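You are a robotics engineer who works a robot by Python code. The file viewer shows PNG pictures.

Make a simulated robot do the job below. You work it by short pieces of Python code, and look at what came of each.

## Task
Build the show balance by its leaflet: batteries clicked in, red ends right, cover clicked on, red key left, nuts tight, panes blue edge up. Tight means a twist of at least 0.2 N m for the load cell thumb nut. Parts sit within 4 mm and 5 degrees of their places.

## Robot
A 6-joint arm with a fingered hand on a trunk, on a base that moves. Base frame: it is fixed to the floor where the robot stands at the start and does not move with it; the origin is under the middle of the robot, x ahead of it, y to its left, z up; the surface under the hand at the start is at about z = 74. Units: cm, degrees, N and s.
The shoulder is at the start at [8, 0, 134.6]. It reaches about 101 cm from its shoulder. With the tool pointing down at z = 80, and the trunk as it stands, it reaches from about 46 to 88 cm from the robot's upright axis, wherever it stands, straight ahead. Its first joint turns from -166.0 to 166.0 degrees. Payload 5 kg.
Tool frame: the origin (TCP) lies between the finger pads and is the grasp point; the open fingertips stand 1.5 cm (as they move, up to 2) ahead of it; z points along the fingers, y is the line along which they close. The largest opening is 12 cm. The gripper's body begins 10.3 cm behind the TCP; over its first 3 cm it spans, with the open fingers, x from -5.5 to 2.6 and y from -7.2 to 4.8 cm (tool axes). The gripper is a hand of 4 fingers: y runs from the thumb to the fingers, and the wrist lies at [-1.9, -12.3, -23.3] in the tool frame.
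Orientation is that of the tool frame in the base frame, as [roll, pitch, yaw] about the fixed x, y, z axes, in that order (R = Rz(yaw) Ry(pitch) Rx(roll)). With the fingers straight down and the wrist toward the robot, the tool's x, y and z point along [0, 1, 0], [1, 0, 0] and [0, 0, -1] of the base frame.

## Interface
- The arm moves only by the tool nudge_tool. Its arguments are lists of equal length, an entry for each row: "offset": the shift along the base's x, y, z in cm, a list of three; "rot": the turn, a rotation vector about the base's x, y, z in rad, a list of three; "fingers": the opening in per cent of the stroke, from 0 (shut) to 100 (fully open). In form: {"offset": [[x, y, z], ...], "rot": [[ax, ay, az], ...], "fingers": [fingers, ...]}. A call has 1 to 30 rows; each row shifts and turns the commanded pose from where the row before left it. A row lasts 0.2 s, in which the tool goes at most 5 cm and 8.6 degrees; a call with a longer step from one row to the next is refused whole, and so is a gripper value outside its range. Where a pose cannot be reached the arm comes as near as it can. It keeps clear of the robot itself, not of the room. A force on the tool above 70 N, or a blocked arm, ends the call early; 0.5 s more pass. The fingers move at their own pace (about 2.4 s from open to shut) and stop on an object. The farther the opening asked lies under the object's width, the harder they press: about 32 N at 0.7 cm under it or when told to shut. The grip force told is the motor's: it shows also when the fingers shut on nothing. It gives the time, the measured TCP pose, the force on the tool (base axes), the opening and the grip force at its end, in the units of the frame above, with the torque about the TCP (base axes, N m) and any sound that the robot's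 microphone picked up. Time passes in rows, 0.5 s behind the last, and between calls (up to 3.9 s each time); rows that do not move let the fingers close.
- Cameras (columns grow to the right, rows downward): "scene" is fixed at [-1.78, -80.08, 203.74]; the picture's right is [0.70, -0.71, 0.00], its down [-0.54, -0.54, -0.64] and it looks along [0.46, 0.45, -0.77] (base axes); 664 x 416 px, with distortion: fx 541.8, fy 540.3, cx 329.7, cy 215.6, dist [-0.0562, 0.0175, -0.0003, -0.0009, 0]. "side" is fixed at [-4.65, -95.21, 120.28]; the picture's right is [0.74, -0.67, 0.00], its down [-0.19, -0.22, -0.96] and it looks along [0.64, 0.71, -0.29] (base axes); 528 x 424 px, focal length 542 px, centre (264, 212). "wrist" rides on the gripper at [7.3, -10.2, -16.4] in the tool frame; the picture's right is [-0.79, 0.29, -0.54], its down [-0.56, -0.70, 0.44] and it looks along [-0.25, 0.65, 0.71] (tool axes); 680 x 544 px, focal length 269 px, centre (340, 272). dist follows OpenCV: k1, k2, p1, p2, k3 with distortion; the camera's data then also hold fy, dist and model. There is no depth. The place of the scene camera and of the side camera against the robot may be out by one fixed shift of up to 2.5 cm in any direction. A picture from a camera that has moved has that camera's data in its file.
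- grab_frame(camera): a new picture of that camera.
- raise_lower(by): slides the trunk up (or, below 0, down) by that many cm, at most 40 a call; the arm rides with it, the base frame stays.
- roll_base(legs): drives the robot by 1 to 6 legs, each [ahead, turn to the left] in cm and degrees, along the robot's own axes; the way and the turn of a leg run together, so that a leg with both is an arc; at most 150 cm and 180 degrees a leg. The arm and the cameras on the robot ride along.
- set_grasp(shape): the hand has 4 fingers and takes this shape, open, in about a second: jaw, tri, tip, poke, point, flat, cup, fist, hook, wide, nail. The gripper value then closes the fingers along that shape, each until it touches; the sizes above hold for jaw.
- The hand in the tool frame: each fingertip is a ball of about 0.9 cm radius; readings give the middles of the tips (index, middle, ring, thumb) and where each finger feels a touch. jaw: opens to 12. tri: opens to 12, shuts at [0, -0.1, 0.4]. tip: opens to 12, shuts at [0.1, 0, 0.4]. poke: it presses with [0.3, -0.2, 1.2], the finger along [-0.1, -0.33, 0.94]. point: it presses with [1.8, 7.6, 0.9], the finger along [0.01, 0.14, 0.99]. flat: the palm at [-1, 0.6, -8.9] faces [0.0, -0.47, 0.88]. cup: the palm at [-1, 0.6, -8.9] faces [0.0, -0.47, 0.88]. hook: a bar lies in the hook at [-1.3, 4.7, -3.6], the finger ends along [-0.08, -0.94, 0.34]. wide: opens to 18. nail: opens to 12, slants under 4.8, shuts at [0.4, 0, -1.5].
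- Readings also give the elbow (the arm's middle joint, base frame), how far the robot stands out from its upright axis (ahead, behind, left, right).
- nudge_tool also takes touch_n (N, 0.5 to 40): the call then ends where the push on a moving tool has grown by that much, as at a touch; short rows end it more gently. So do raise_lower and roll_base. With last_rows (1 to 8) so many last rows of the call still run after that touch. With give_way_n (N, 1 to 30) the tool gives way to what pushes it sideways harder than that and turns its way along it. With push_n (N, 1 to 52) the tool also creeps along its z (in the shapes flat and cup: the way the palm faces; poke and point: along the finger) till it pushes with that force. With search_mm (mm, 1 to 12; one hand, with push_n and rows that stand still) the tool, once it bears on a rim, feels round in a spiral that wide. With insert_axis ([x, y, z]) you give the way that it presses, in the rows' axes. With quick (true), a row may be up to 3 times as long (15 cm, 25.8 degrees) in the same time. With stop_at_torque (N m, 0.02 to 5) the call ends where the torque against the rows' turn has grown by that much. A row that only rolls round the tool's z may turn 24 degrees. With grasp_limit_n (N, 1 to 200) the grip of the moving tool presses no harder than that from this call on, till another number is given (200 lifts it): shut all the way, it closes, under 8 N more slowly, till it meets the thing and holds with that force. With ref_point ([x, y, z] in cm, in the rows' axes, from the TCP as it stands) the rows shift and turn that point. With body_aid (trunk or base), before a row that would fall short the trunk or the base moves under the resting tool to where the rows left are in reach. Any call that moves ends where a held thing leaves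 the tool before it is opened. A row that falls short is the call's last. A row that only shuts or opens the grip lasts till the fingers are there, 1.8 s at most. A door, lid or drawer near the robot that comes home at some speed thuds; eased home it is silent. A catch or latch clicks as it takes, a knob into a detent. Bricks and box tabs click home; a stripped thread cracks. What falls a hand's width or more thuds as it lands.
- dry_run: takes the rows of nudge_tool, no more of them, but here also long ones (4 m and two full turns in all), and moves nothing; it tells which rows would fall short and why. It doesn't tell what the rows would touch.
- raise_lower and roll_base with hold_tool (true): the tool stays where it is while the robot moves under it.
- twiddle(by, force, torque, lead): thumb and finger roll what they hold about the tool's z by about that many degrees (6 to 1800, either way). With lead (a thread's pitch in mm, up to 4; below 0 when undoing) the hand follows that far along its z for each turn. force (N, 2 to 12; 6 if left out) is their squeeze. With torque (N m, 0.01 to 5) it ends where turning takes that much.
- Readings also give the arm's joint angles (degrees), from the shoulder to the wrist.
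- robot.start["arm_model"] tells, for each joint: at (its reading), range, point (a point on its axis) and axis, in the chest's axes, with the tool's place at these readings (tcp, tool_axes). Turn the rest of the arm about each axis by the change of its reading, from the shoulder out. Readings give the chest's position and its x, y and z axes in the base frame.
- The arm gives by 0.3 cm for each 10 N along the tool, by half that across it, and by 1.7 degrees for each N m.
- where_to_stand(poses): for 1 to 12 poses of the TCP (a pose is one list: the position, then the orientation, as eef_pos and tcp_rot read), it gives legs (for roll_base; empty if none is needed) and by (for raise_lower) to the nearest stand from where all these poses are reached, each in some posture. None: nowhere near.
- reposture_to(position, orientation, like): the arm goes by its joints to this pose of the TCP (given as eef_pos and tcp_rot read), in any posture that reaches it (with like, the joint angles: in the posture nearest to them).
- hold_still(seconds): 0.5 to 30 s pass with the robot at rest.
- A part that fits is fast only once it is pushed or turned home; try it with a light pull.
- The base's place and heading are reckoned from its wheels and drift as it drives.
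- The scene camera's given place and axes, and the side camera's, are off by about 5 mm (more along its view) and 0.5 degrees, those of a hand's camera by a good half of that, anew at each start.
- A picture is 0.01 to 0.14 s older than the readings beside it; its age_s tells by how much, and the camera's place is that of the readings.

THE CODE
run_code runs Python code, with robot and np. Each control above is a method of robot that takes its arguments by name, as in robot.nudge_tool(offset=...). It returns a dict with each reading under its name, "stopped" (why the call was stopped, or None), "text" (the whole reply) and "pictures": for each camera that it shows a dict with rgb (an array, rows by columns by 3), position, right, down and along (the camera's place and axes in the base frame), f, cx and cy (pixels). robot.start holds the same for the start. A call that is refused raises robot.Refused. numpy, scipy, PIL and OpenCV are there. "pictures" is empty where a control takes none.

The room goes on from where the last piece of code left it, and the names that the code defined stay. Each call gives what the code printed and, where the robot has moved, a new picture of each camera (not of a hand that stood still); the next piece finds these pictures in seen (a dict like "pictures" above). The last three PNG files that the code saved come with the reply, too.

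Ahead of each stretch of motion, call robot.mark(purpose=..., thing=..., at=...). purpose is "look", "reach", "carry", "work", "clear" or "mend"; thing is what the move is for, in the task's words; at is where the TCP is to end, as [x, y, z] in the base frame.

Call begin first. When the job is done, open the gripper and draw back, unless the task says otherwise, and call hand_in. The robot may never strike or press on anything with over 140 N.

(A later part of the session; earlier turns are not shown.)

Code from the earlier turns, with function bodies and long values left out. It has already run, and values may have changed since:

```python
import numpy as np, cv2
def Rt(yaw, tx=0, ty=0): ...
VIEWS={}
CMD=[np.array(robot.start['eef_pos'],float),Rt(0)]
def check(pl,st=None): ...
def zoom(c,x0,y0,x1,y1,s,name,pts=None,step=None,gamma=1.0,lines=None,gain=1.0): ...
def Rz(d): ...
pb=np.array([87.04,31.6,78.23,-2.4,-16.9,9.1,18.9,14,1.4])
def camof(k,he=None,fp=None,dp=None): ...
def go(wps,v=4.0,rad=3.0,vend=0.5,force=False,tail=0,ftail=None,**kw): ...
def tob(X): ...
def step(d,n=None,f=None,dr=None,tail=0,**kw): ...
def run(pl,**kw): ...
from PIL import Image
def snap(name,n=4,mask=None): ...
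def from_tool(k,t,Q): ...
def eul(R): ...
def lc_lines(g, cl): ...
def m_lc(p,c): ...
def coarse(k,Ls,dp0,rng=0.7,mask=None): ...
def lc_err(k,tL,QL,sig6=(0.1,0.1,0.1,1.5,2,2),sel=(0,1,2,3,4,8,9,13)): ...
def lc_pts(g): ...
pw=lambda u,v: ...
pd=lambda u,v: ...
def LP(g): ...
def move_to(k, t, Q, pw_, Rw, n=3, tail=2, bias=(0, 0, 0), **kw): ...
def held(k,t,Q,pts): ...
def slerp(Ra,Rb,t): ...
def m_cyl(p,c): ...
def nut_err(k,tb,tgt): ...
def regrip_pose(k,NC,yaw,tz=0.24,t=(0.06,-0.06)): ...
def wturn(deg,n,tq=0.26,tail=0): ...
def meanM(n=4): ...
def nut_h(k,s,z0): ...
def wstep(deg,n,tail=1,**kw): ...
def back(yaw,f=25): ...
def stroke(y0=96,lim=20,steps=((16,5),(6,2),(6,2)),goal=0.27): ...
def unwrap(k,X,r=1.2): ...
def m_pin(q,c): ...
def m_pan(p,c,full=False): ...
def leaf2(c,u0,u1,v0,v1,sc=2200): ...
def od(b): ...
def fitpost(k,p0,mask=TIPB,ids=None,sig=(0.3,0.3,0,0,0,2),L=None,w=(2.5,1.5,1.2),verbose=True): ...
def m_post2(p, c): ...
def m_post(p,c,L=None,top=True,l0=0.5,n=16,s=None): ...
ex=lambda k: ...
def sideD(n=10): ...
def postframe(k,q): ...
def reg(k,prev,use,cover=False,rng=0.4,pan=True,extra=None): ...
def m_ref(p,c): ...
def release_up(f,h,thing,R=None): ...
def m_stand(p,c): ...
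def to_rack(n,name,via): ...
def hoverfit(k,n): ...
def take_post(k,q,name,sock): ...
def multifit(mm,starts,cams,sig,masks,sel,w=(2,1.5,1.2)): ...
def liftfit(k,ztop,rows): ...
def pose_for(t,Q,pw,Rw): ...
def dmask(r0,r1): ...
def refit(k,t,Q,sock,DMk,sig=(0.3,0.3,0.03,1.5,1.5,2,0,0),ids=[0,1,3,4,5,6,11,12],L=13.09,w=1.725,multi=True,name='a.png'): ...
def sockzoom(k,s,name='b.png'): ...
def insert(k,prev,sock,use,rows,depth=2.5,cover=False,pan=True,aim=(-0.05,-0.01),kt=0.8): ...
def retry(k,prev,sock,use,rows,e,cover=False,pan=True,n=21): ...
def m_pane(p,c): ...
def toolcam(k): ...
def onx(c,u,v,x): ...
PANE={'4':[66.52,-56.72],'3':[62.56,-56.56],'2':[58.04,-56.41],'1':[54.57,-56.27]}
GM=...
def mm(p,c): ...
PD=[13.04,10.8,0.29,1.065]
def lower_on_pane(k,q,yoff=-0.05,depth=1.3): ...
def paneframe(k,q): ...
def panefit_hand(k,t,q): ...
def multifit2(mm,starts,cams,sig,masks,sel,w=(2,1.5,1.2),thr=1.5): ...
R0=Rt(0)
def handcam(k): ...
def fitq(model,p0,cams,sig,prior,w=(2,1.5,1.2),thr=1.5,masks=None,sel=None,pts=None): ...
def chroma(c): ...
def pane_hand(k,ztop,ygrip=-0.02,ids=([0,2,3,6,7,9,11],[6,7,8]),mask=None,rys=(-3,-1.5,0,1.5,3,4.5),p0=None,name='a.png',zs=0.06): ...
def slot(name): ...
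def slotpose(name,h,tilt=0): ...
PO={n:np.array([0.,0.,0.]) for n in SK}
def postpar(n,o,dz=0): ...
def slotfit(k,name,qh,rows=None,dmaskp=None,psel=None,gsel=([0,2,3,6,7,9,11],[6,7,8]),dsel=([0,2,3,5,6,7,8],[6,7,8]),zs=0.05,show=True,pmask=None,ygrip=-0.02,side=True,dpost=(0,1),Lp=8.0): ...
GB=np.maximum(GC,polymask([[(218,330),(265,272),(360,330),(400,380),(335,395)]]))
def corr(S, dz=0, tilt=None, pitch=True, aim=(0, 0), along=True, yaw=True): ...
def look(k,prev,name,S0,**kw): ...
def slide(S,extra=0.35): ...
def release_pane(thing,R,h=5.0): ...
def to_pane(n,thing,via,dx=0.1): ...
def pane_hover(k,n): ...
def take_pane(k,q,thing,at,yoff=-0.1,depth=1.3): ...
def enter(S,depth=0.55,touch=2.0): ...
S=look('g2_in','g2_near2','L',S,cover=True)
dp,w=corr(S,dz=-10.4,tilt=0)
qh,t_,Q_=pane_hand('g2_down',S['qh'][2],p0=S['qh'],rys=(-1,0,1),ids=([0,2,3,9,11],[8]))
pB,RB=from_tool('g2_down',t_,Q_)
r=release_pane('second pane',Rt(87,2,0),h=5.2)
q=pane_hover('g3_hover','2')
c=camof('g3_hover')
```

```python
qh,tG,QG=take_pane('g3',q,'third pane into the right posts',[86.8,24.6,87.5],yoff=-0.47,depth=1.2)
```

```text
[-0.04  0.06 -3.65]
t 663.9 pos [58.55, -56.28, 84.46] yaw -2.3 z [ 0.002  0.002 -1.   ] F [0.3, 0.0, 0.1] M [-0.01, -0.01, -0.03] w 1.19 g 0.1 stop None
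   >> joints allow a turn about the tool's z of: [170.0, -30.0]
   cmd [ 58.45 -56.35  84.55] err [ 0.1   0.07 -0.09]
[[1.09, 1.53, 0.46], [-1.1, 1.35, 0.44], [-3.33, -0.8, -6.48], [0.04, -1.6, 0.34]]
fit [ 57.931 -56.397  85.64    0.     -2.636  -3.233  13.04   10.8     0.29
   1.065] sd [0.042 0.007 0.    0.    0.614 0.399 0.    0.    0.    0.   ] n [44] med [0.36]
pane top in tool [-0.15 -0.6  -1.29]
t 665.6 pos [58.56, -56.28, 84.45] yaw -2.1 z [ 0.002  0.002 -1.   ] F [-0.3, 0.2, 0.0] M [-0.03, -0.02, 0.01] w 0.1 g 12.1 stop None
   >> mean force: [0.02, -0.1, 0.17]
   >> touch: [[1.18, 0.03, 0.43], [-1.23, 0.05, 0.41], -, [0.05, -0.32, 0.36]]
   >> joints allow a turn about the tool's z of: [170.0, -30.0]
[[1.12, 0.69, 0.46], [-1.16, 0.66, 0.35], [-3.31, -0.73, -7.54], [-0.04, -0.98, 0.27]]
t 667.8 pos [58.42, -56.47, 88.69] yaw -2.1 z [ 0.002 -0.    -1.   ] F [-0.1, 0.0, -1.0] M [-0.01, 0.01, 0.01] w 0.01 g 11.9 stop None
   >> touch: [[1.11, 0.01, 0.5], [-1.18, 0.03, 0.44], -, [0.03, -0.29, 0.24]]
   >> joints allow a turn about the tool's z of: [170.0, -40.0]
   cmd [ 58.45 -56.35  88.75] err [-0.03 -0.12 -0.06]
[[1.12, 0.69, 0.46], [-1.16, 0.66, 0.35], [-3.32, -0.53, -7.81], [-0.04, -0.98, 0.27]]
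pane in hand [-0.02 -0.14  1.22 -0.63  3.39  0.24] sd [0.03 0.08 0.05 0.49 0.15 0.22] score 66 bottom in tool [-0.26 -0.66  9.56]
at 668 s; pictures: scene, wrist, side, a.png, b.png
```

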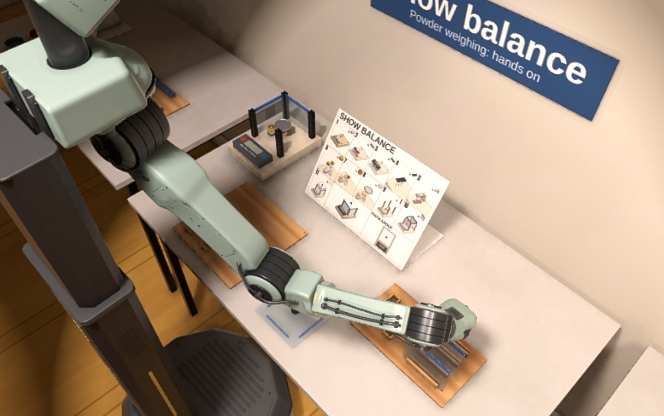

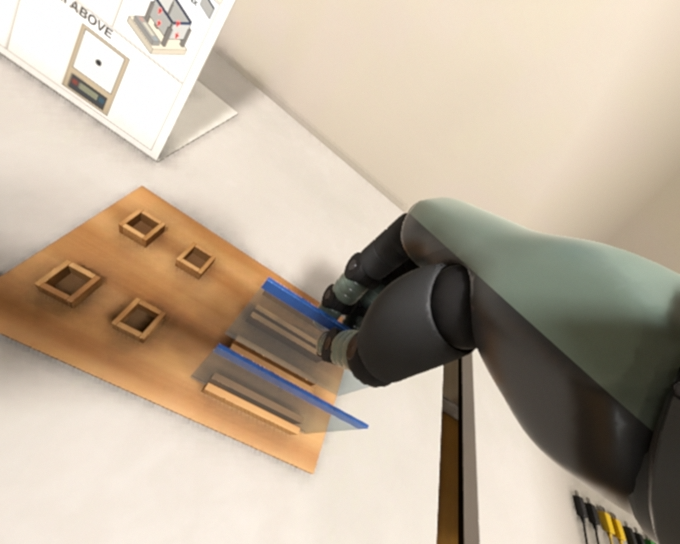

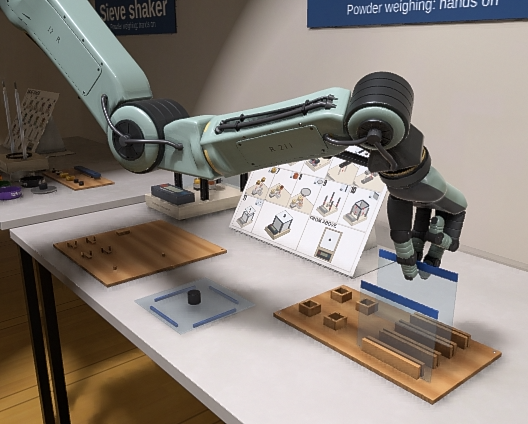

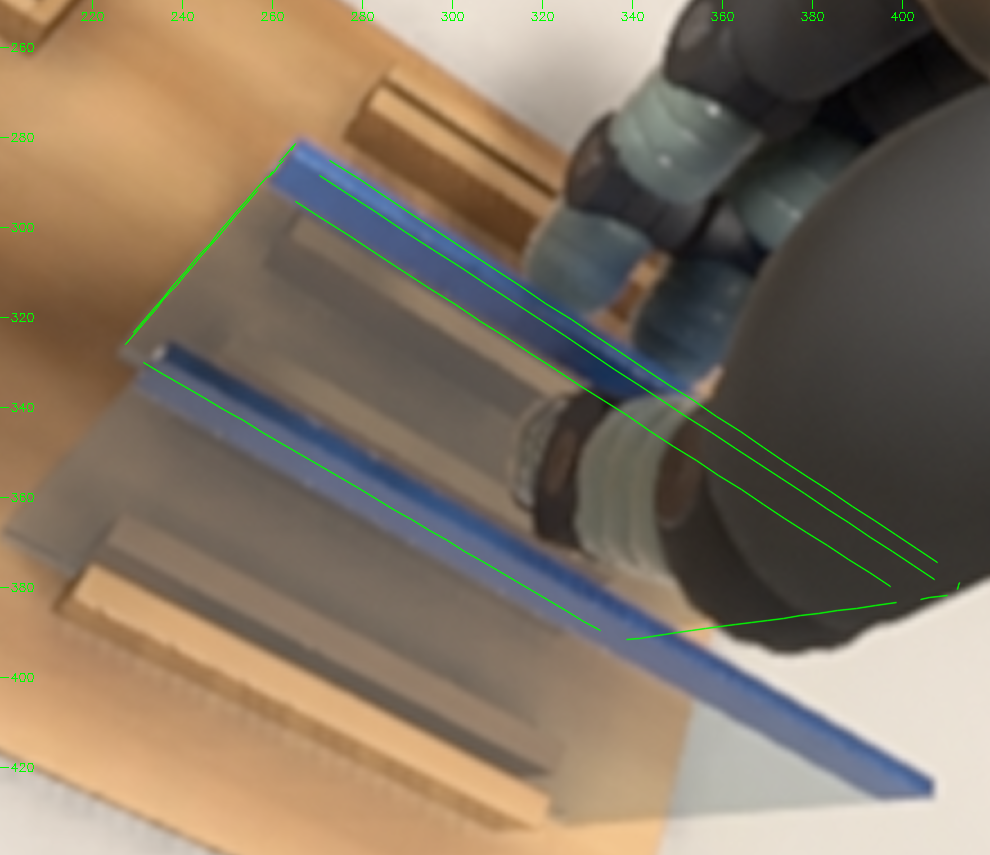

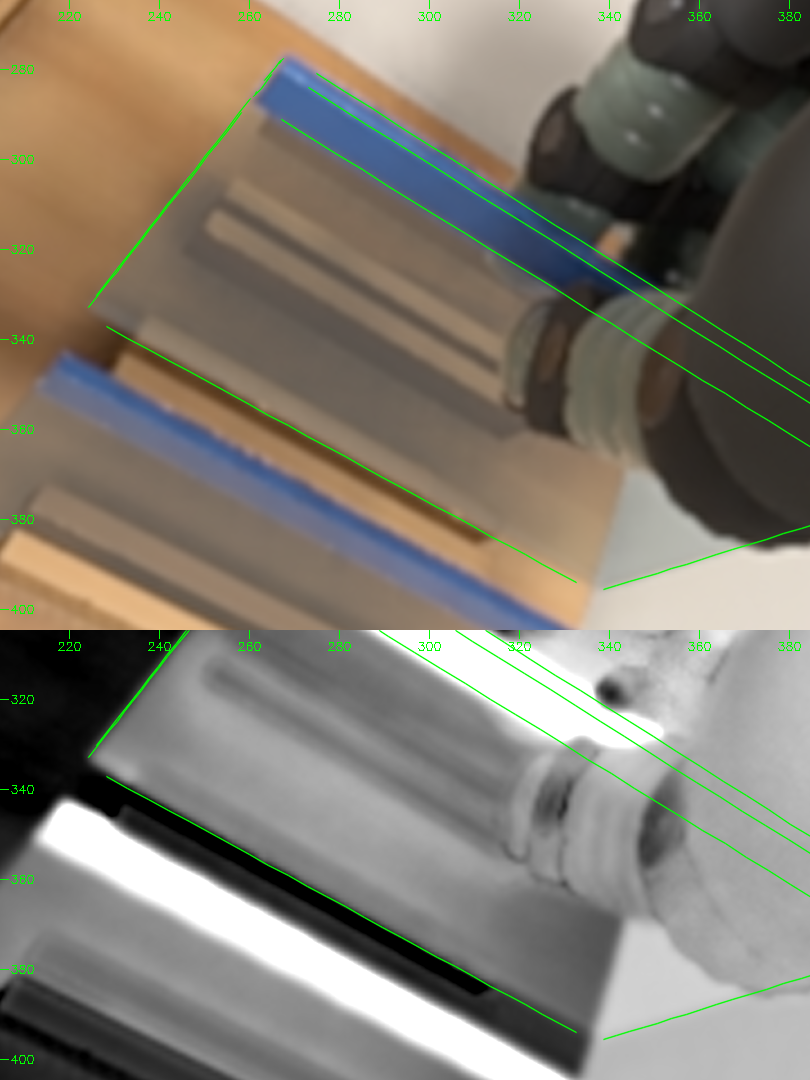

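```python
qh,tG,QG=pane_hand('g3_lift',1.25,ygrip=-0.13,name=None)
pn,Rn=pose_for(tG,QG,*slotpose('R',1.1,-2.0)); Rn=Rz(1.0)@Rn; print(pn,eul(Rn@R0.T))
Ra=CMD[1].copy()
r=go([(np.array([61,-32,91.5]),slerp(Ra,Rn,0.02),0),(np.array([73,9,99.8]),slerp(Ra,Rn,0.25),0),(np.array([81.5,20.5,101.0]),slerp(Ra,Rn,0.7),0),(np.array([pn[0]-0.6,pn[1]-0.4,101.0]),Rn,0),(pn,Rn,0)],v=4.0,rad=6,tail=2)
print(r['fingertips'],r['touch'])
snap('g3_over',n=10,mask=GB); c=camof('g3_over')
qh,tG,QG=pane_hand('g3_over',1.25,ygrip=-0.12,rys=(1.5,3,4,5,6,7),name='b.png')
c=reg('g3_over','g2_over',(),cover=True,rng=0.5)
S=slotfit('g3_over','R',qh,ygrip=-0.12)
```

```text
pane in hand [-0.03 -0.15  1.22 -0.56  3.32  0.25] sd [0.03 0.01 0.05 0.11 0.12 0.18] score 72 bottom in tool [-0.26 -0.66  9.56]
[86.27310551 24.77662839 99.63750128] [-1.43194482 -3.33013017 87.94151728]
rows 33 min margin 7.3 at 17; every row is in reach
t 674.2 pos [86.12, 24.72, 100.26] yaw 88.2 z [ 0.025  0.059 -0.998] F [0.3, -0.5, -0.6] M [-0.03, 0.02, 0.03] w 0.01 g 12.1 stop None
   >> touch: [[1.13, 0.02, 0.34], [-1.16, 0.12, 0.38], -, [0.02, -0.17, 0.4]]
   >> joints allow a turn about the tool's z of: [150.0, -40.0]
   cmd [ 85.94  24.56 100.38] err [ 0.18  0.16 -0.12]
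t 675.2 pos [86.55, 24.98, 99.56] yaw 88.1 z [ 0.026  0.058 -0.998] F [-0.3, 0.3, 0.0] M [0.0, -0.03, -0.01] w 0.01 g 12.0 stop None
   >> mean force: [0.07, 0.31, -0.64]
   >> touch: [[1.12, -0.02, 0.42], [-1.24, 0.13, 0.37], -, [-0.01, -0.15, 0.38]]
   >> joints allow a turn about the tool's z of: [150.0, -50.0]
   cmd [86.27 24.78 99.64] err [ 0.28  0.2  -0.08]
[[1.12, 0.69, 0.46], [-1.19, 0.7, 0.38], [-3.32, -0.53, -7.81], [-0.04, -0.98, 0.27]] [[1.12, -0.02, 0.42], [-1.24, 0.13, 0.37], None, [-0.01, -0.15, 0.38]]
pane in hand [ 0.01 -0.17  1.26  0.05  3.96  0.55] sd [0.03 0.01 0.05 0.15 0.12 0.15] score 68 bottom in tool [-0.17 -0.73  9.51]
loc g3_over [ 0.109 -0.288  0.089] [ 0.38 -0.22 -0.43] sd [0.043 0.035 0.038] n 139 med 0.12
kNR corner: across 0.036  along 0.096  height 0.85 | post top off [ 0.02 -0.09 -0.93]
kFR corner: across 0.346  along 0.089  height 1.10 | post top off [ 0.01 -0.12  0.15]
pane in hand [ 0.01 -0.23  1.25  0.52  3.94  0.79] dz 0.09 side [-0.03  0.1 ] sd pitch 0.11 tilt/pitch/yaw to slot [-1.1  0.1  1.2]
at 675 s; pictures: scene, wrist, side, b.png, a.png
```

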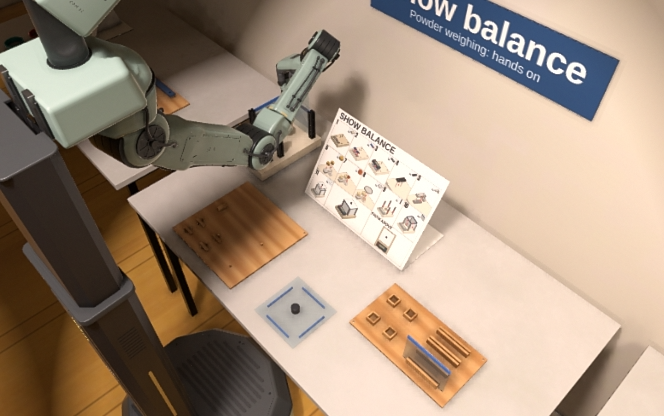

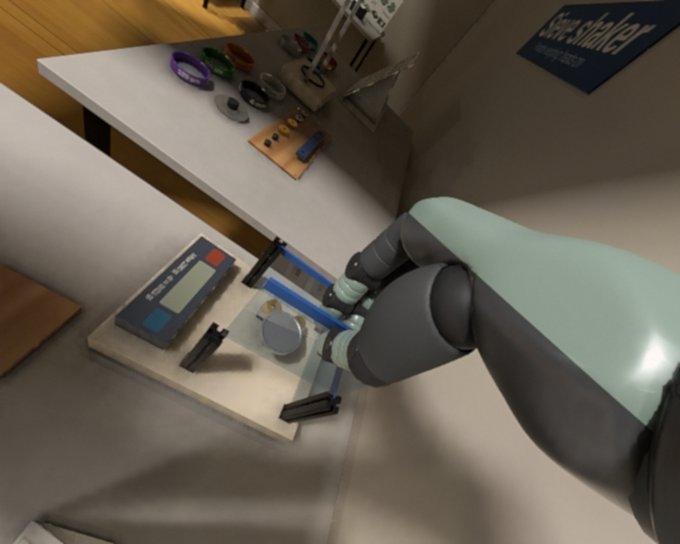

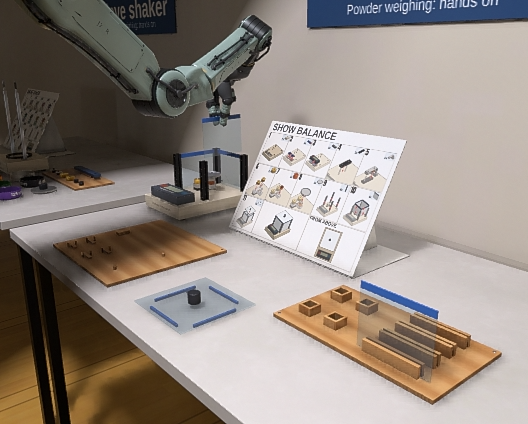

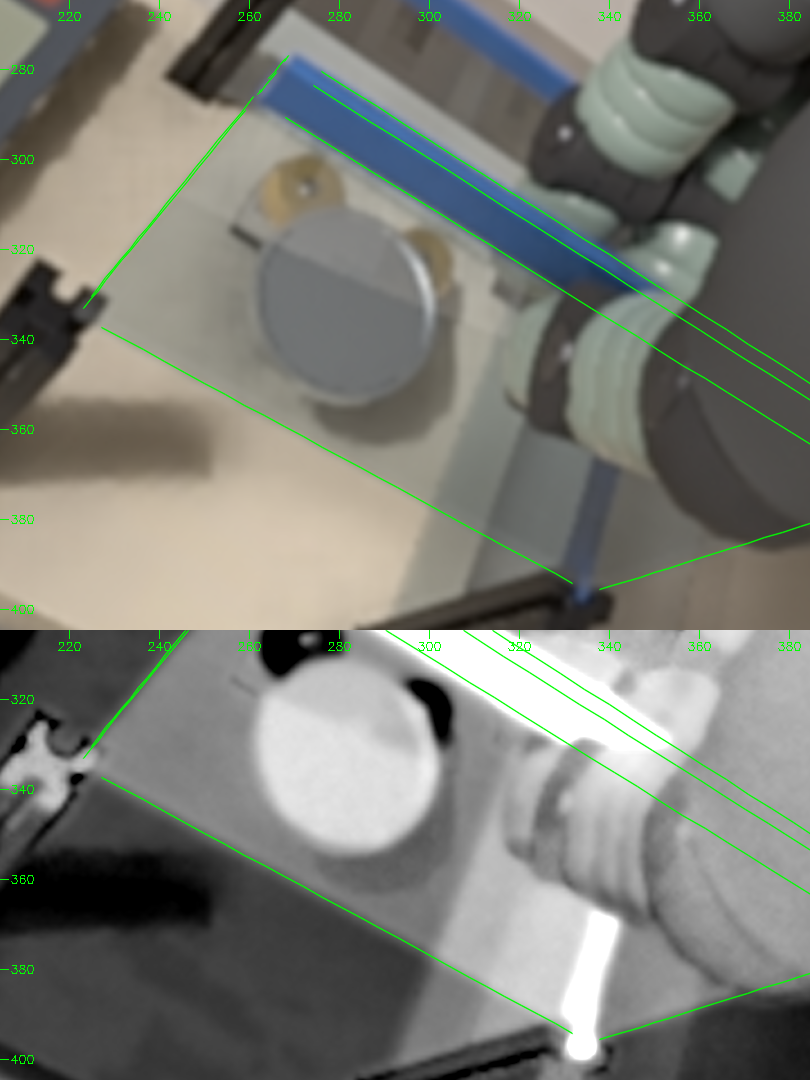

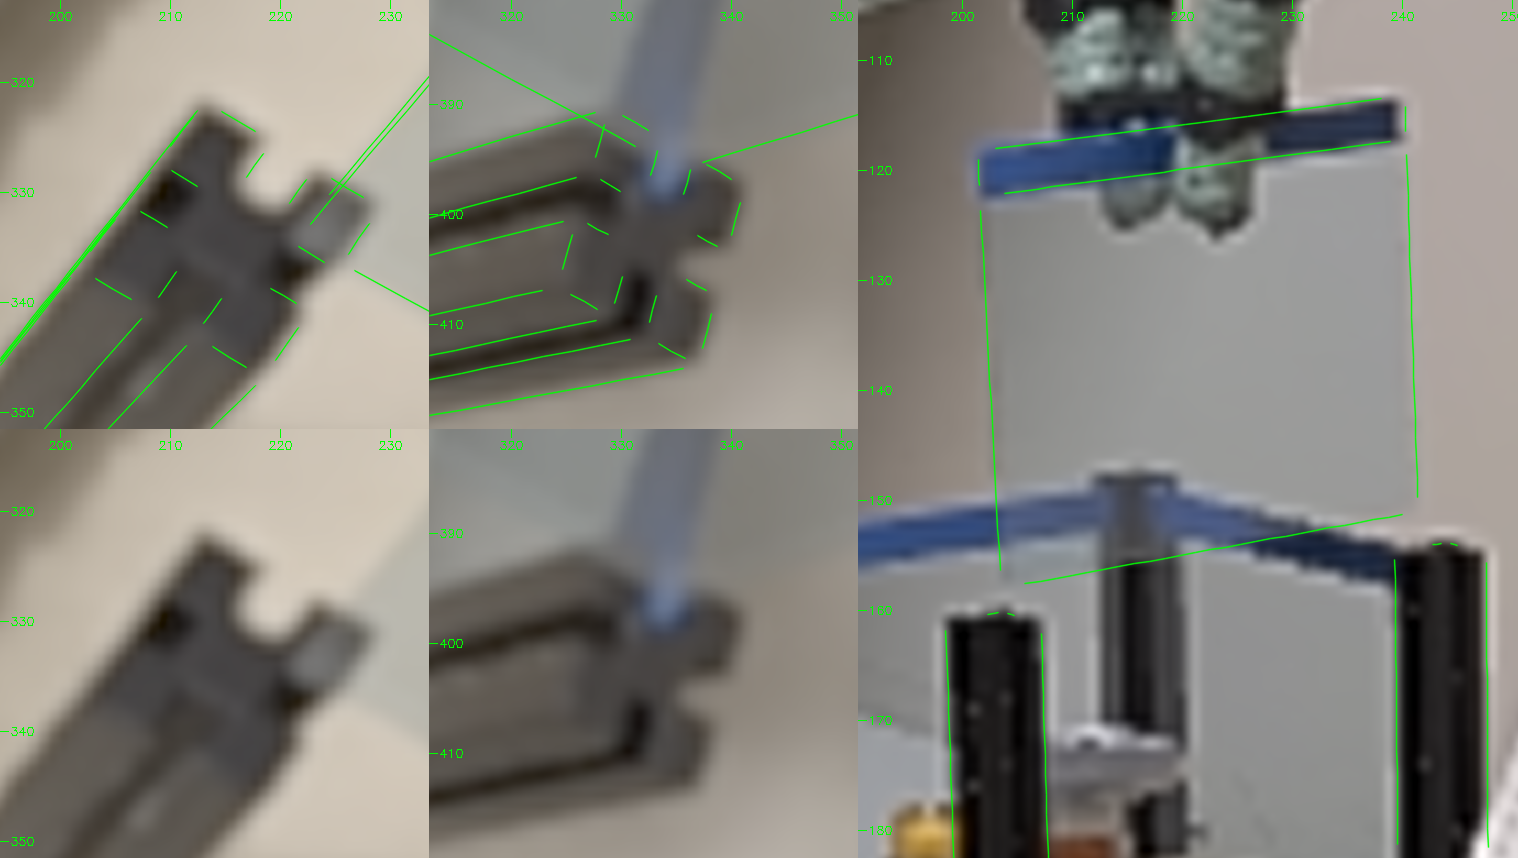

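```python
import inspect
robot.mark(purpose='carry',thing='third pane',at=[86.3,24.8,87.6])
dp,w=corr(S,dz=0.45-S['d'][:,2].mean(),tilt=-2.2); r=run(step(dp,n=4,dr=w,tail=1))
S=look('g3_near','g3_over','R',S,cover=True,ygrip=-0.12)
```

```text
shift [-0.099 -0.191 -0.538] turn [ 0.04 -1.1  -1.36]
t 676.5 pos [86.3, 24.57, 98.99] yaw 87.1 z [ 0.052  0.06  -0.997] F [-0.4, 0.0, -0.7] M [0.01, 0.0, -0.03] w 0.05 g 12.3 stop None
   >> touch: [[1.13, -0.04, 0.37], [-1.09, 0.04, 0.39], -, [-0.02, -0.32, 0.28]]
   >> joints allow a turn about the tool's z of: [150.0, -60.0]
   cmd [86.17 24.59 99.1 ] err [ 0.13 -0.02 -0.11]
loc g3_near [ 0.336 -0.218 -0.127] [ 0.4  -0.17 -0.46] sd [0.039 0.034 0.035] n 141 med 0.12
pane in hand [ 0.05 -0.15  1.22 -1.06  3.96 -0.14] sd [0.03 0.01 0.05 0.13 0.12 0.16] score 67 bottom in tool [-0.35 -0.7   9.55]
kNR corner: across -0.100  along -0.254  height 0.05 | post top off [ 0.02 -0.08 -0.98]
kFR corner: across -0.229  along -0.210  height 0.87 | post top off [ 0.04 -0.1  -0.29]
pane in hand [ 0.01 -0.16  1.26 -0.73  3.85 -0.08] dz 0.09 side [-0.04  0.09] sd pitch 0.12 tilt/pitch/yaw to slot [-3.59  0.04 -0.69]
at 677 s; pictures: scene, wrist, side, a.png
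```

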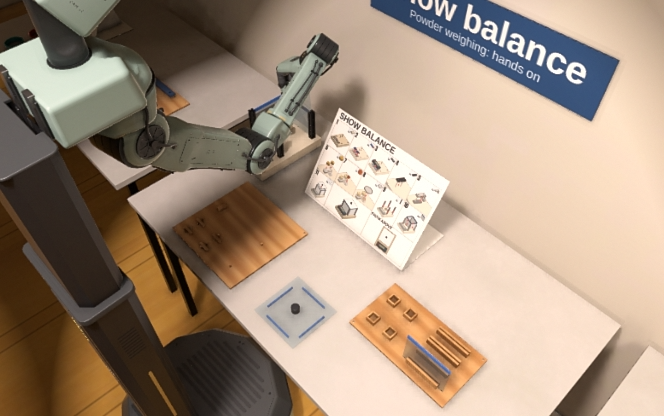

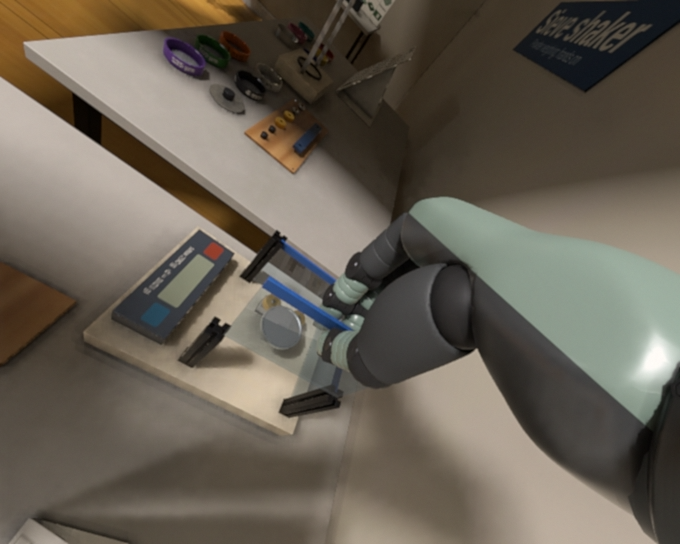

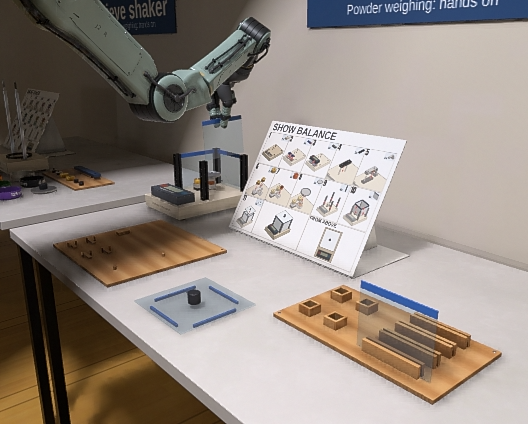

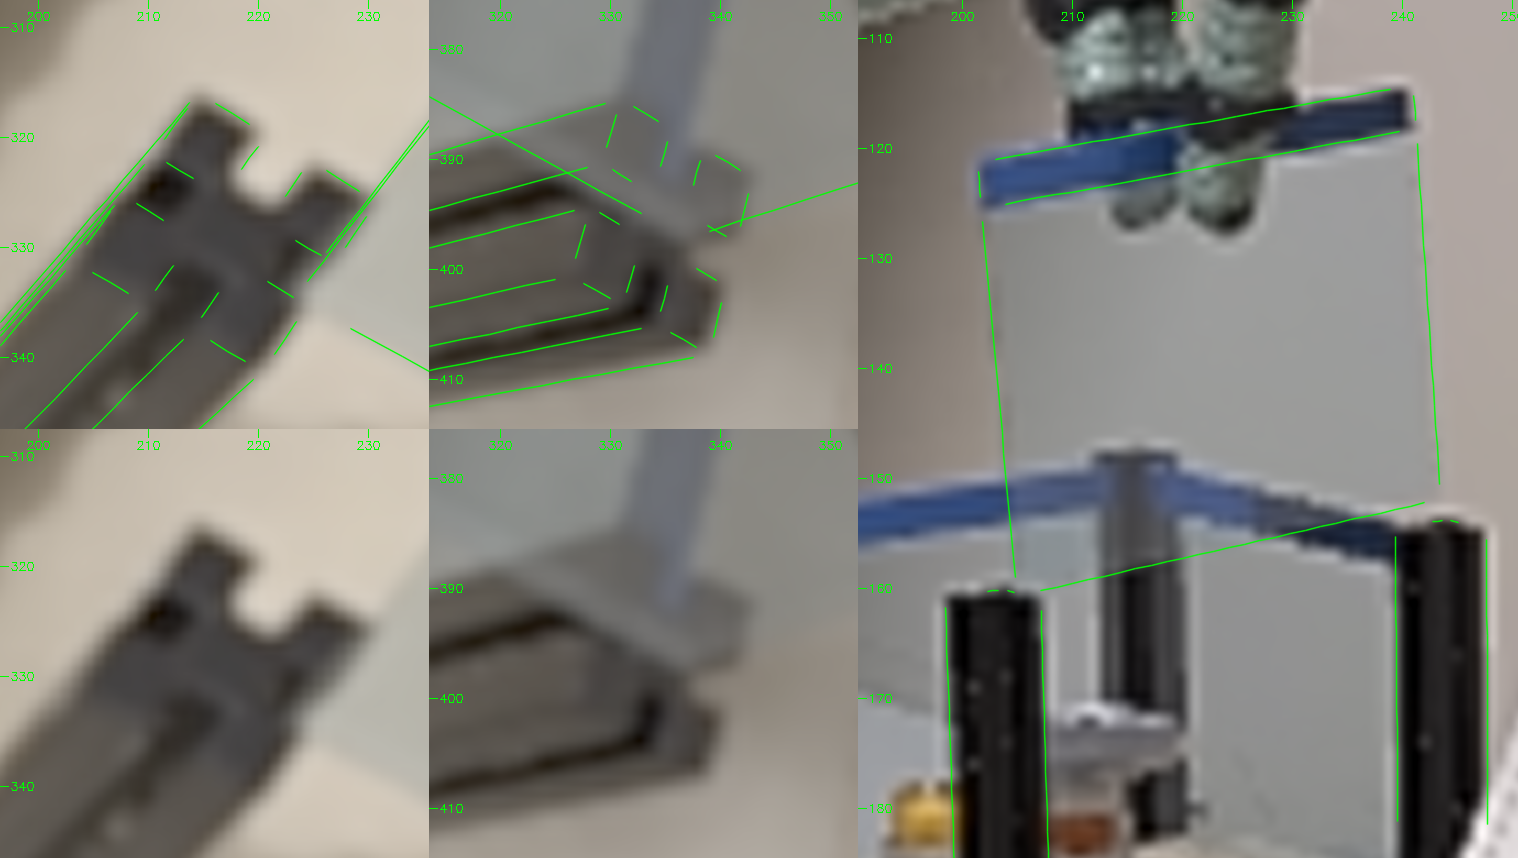

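```python
print([k for k in VIEWS if k.startswith('g3')])
qA=np.r_[0.01312401,-0.22796593,1.25111837,0.52268731,3.94321021,0.78586612,PD]; qB=S['qh']
ims=[]
for k,q in (('g3_over',qA),('g3_near',qB)):
    c=handcam(k); cc=chroma(c)
    g=cc['f32']; lo,hi=np.percentile(g[300:400,215:345],[3,85]); cv_=dict(cc,f32=(g-lo)/(hi-lo)*220)
    ims.append(np.vstack([zoom(c,210,265,370,410,4.5,None,gamma=0.8,lines=m_pane(q,c)),zoom(cv_,210,265,370,410,4.5,None,lines=None)]))
Image.fromarray(np.hstack(ims)).save('a.png')
```

```text
['g3_hover', 'g3_low', 'g3_lift', 'g3_over', 'g3_near']
at 677 s; pictures: a.png
```

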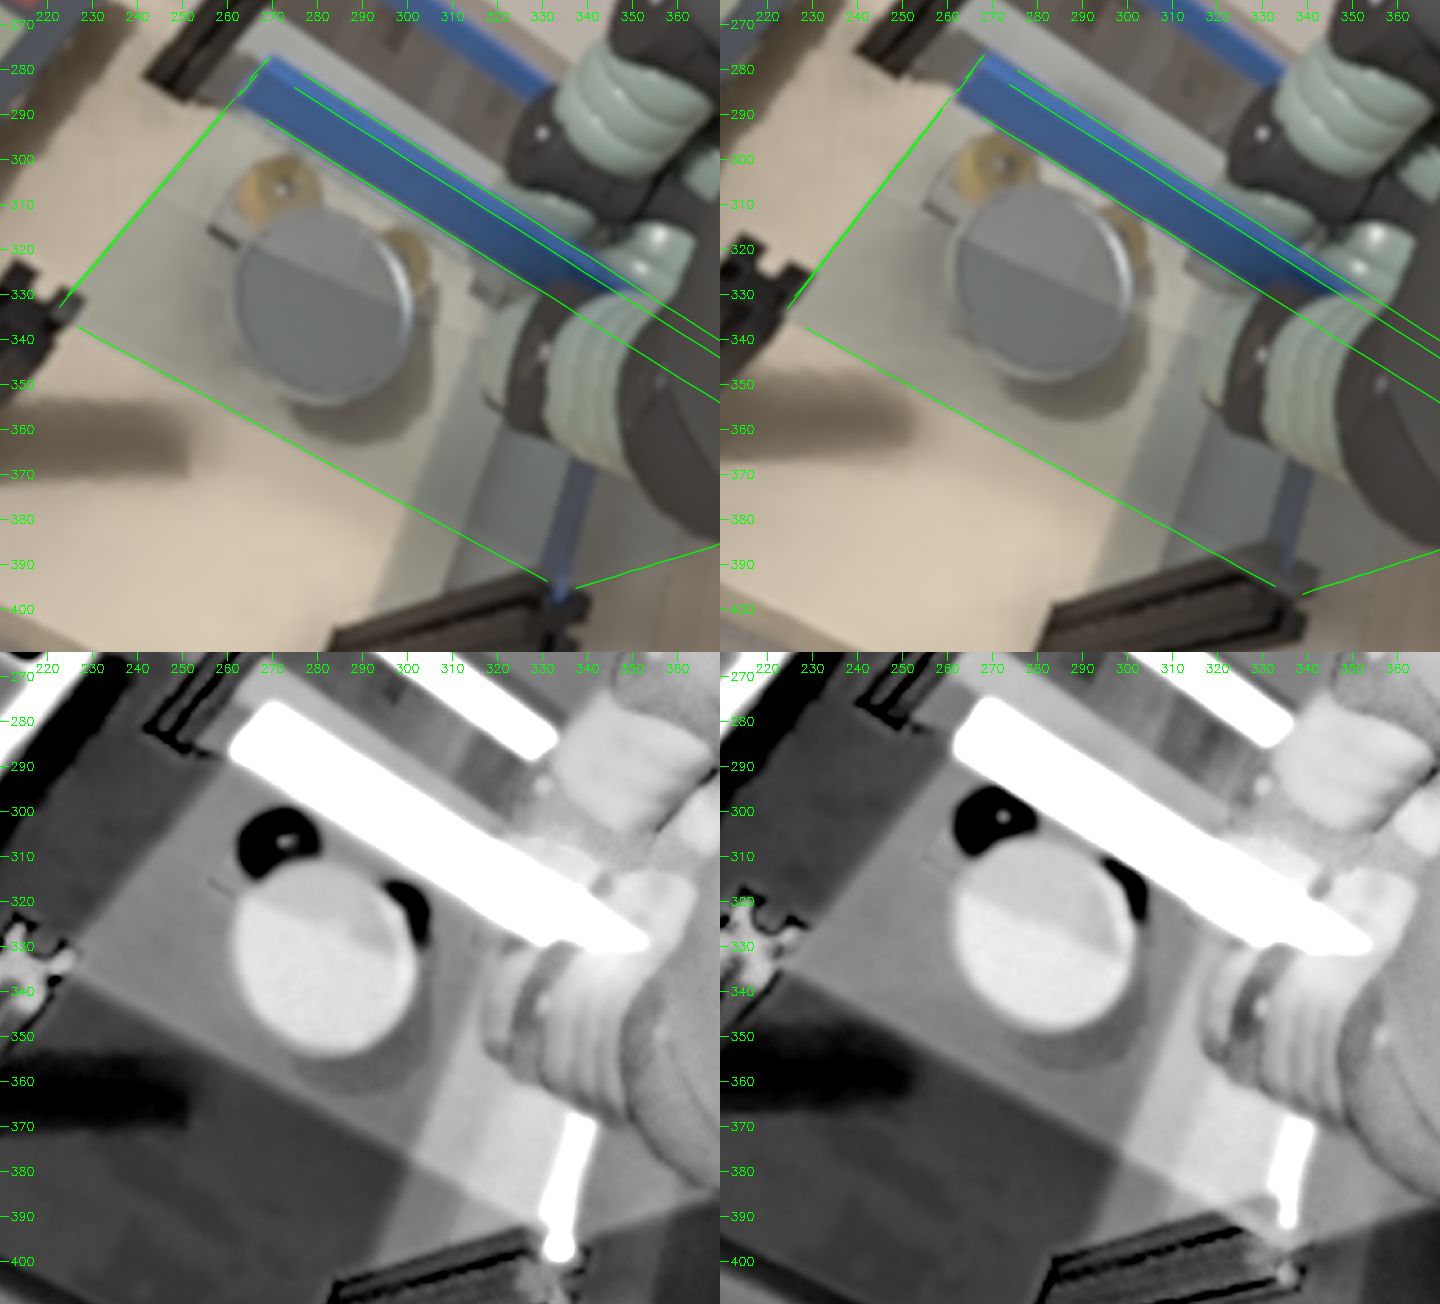

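```python
for k in ('g3_lift','g3_over','g3_near'):
    v=VIEWS[k]; print(k,{kk:(np.round(vv,2).tolist() if not isinstance(vv,(dict,str)) and np.size(vv)<20 else '...') for kk,vv in v.items()})
print(r['text'])
S2=look('g3_near2','g3_near','R',S,cover=True,ygrip=-0.12)
```

```text
Traceback (most recent call last):
  File "code259", line 2, in <module>
    v=VIEWS[k]; print(k,{kk:(np.round(vv,2).tolist() if not isinstance(vv,(dict,str)) and np.size(vv)<20 else '...') for kk,vv in v.items()})
                                                                                          ~~~~~~~^^^^
ValueError: setting an array element with a sequence. The requested array has an inhomogeneous shape after 2 dimensions. The detected shape was (2, 3) + inhomogeneous part.
at 677 s; pictures: none, as the robot has not moved
```

```python
print(VIEWS['g3_near'].keys())
print(r['text'])
S2=look('g3_near2','g3_near','R',S,cover=True,ygrip=-0.12)
```

```text
dict_keys(['position', 'right', 'down', 'along', 'f', 'cx', 'cy', 'age_s', 'rgb', 'f32', 'tcp', 'read', 'mask'])
time_s: 676.5
eef_pos: [86.3, 24.57, 98.99]
tcp_rot: [176.4, 2.8, 176.9]
force: [-0.4, 0.0, -0.7]
moment: [0.01, 0.0, -0.03]
grip_width: 0.05
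grasp_force: 12.3
shape: tri
fingertips: [[1.12, 0.69, 0.46], [-1.1, 0.76, 0.43], [-3.32, -0.53, -7.81], [-0.04, -0.98, 0.27]]
touch: [[1.13, -0.04, 0.37], [-1.09, 0.04, 0.39], -, [-0.02, -0.32, 0.28]]
joint angles: [-9.6, 41.4, 0.0, 76.6, 39.5, -101.2, -64.0]
elbow: [54.92, 5.24, 109.23]
joints allow a turn about the tool's z of: [150.0, -60.0]
trunk travel left (down, up): [-64.9, 19.1]
robot x, y, heading: [17.47, 0.54, 0.7]
stands out: [74.6, 29.6, 33.8, 33.8]
chest position: [17.63, 0.01, 136.94]
chest axes: [[1.0, 0.0087, -0.0001], [-0.0087, 1.0, -0.0001], [0.0001, 0.0001, 1.0]]
loc g3_near2 [ 0.345 -0.219 -0.126] [ 0.4  -0.15 -0.45] sd [0.039 0.034 0.035] n 141 med 0.12
pane in hand [ 0.05 -0.16  1.21 -1.04  3.98 -0.16] sd [0.03 0.01 0.05 0.13 0.12 0.16] score 66 bottom in tool [-0.35 -0.7   9.56]
kNR corner: across -0.107  along -0.246  height 0.06 | post top off [ 0.03 -0.08 -0.93]
kFR corner: across -0.232  along -0.197  height 0.86 | post top off [ 0.05 -0.1  -0.33]
pane in hand [ 0.01 -0.16  1.25 -0.68  3.86 -0.06] dz 0.09 side [-0.04  0.09] sd pitch 0.11 tilt/pitch/yaw to slot [-3.53  0.06 -0.66]
at 677 s; pictures: a.png
```

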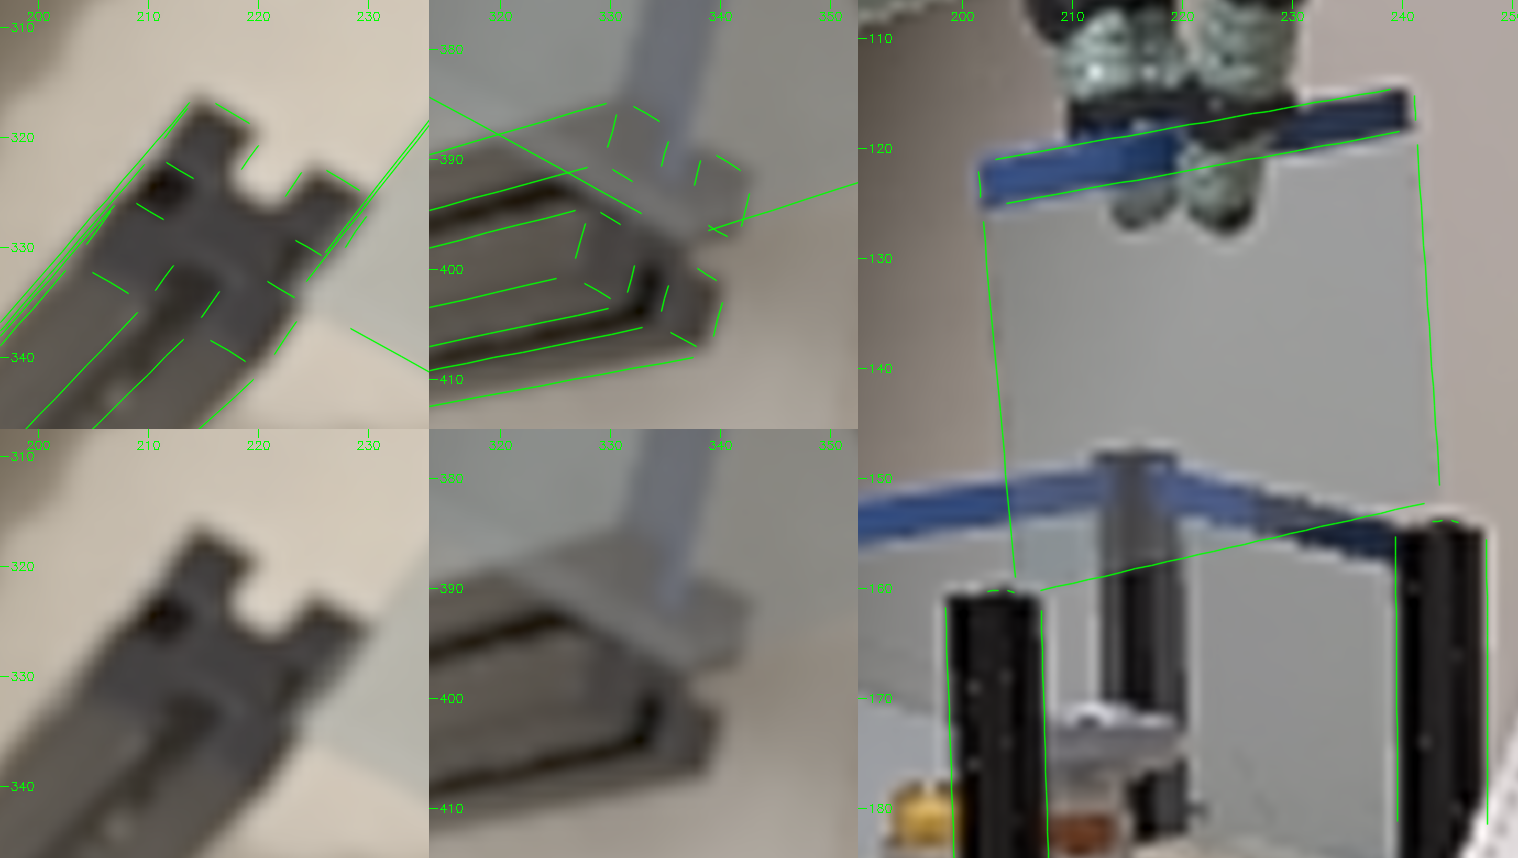

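```python
S=S2
dp,w=corr(S,dz=0.0,tilt=-2.0,pitch=False); r=run(step(dp,n=3,dr=w,tail=1))
S=look('g3_near3','g3_near2','R',S,cover=True,ygrip=-0.12)
```

```text
shift [0.04  0.162 0.017] turn [0.08 1.53 0.55]
t 677.8 pos [86.35, 24.68, 99.05] yaw 87.1 z [ 0.026  0.06  -0.998] F [-0.6, 0.1, -1.9] M [-0.01, -0.04, 0.03] w 0.05 g 12.2 stop None
   >> touch: [[1.11, 0.08, 0.41], [-1.14, -0.01, 0.34], -, [0.02, -0.16, 0.28]]
   >> joints allow a turn about the tool's z of: [150.0, -50.0]
   cmd [86.21 24.75 99.12] err [ 0.14 -0.07 -0.07]
loc g3_near3 [ 0.256 -0.374 -0.052] [ 0.38 -0.16 -0.34] sd [0.04  0.035 0.038] n 139 med 0.12
pane in hand [ 0.03 -0.12  1.24 -1.41  4.35 -0.92] sd [0.03 0.01 0.04 0.14 0.12 0.15] score 67 bottom in tool [-0.38 -0.79  9.52]
kNR corner: across 0.070  along -0.044  height 0.21 | post top off [ 0.04 -0.1  -0.84]
kFR corner: across -0.212  along -0.027  height 0.79 | post top off [ 0.04 -0.11 -0.18]
pane in hand [ 0.02 -0.13  1.27 -1.25  4.34 -0.77] dz 0.11 side [-0.05  0.11] sd pitch 0.12 tilt/pitch/yaw to slot [-2.58  0.57 -1.31]
at 678 s; pictures: scene, wrist, side, a.png
```

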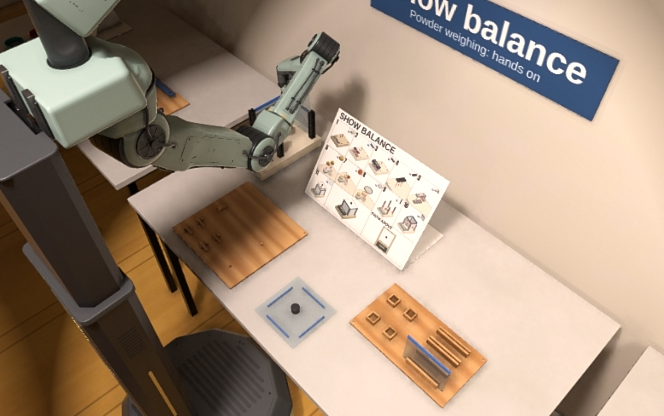

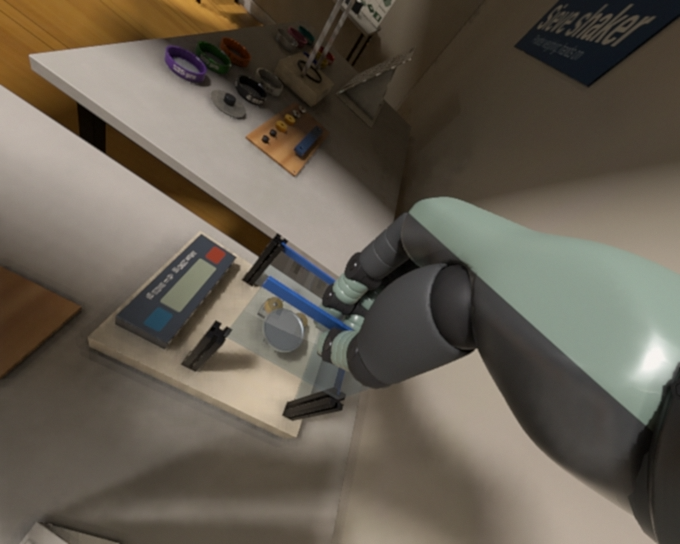

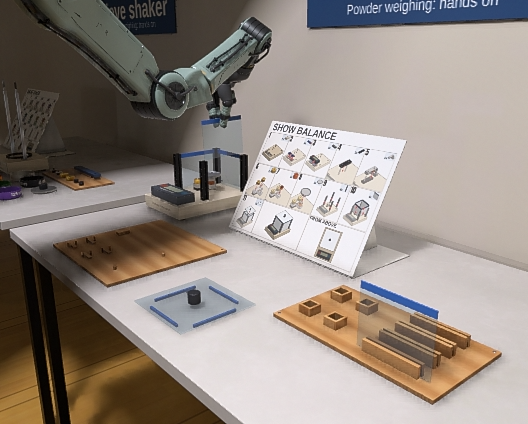

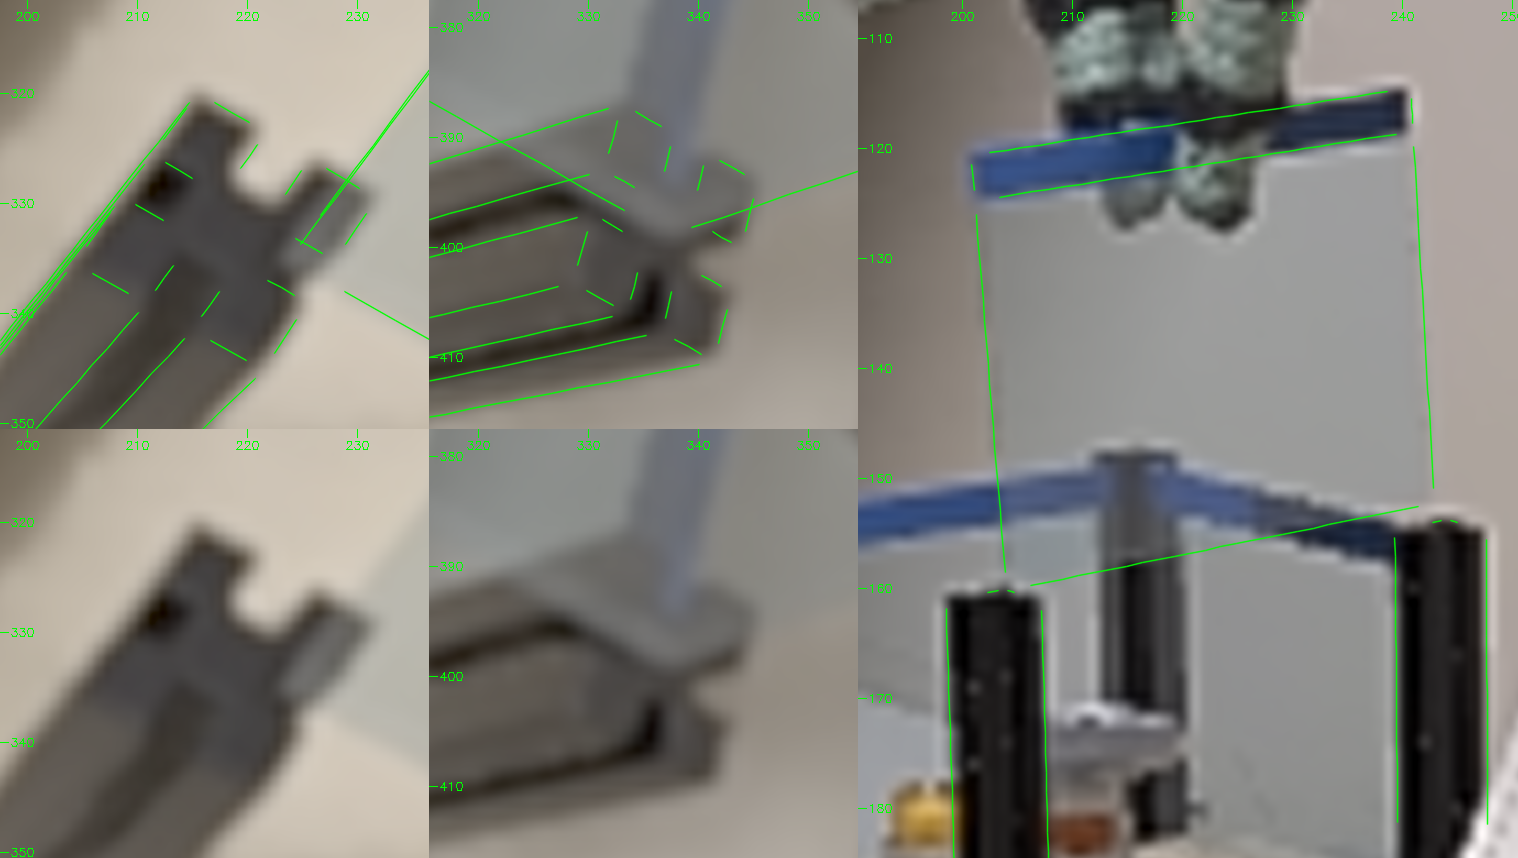

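```python
print(r['fingertips'])
dp,w=corr(S,dz=-0.03,pitch=False)
pl=step(dp,n=2,dr=w); p1,R1,_=pl[-1]
r=run(pl+[(p1-[0,0,0.11*(i+1)],R1,0) for i in range(4)],touch_n=2.0); print(r['fingertips'])
S=look('g3_in1','g3_near3','R',S,cover=True,ygrip=-0.12)
```

```text
[[1.12, 0.69, 0.46], [-1.17, 0.76, 0.43], [-3.32, -0.53, -7.81], [-0.04, -0.98, 0.27]]
shift [-0.036  0.061 -0.03 ] turn [0.   0.   1.24]
t 679.3 pos [86.26, 24.83, 98.57] yaw 88.4 z [ 0.024  0.059 -0.998] F [0.6, -0.6, -0.5] M [-0.01, 0.02, 0.03] w 0.05 g 12.3 stop None
   >> touch: [[1.11, 0.08, 0.37], [-1.13, 0.03, 0.3], -, [-0.04, -0.24, 0.35]]
   >> joints allow a turn about the tool's z of: [150.0, -50.0]
   cmd [86.18 24.81 98.65] err [ 0.08  0.02 -0.08]
[[1.12, 0.69, 0.46], [-1.17, 0.76, 0.43], [-3.32, -0.53, -7.81], [-0.04, -0.98, 0.27]]
loc g3_in1 [ 0.422 -0.404 -0.035] [ 0.37 -0.18 -0.4 ] sd [0.039 0.033 0.037] n 141 med 0.12
pane in hand [ 0.03 -0.12  1.25 -1.4   4.38 -0.97] sd [0.03 0.01 0.04 0.14 0.12 0.16] score 67 bottom in tool [-0.37 -0.8   9.52]
kNR corner: across 0.016  along -0.026  height -0.27 | post top off [ 0.04 -0.07 -0.96]
kFR corner: across 0.055  along -0.019  height 0.29 | post top off [ 0.03 -0.12  0.03]
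pane in hand [ 0.01 -0.13  1.28 -1.23  4.33 -0.8 ] dz 0.08 side [-0.04  0.08] sd pitch 0.11 tilt/pitch/yaw to slot [-2.5   0.56 -0.05]
at 679 s; pictures: scene, wrist, side, a.png
```

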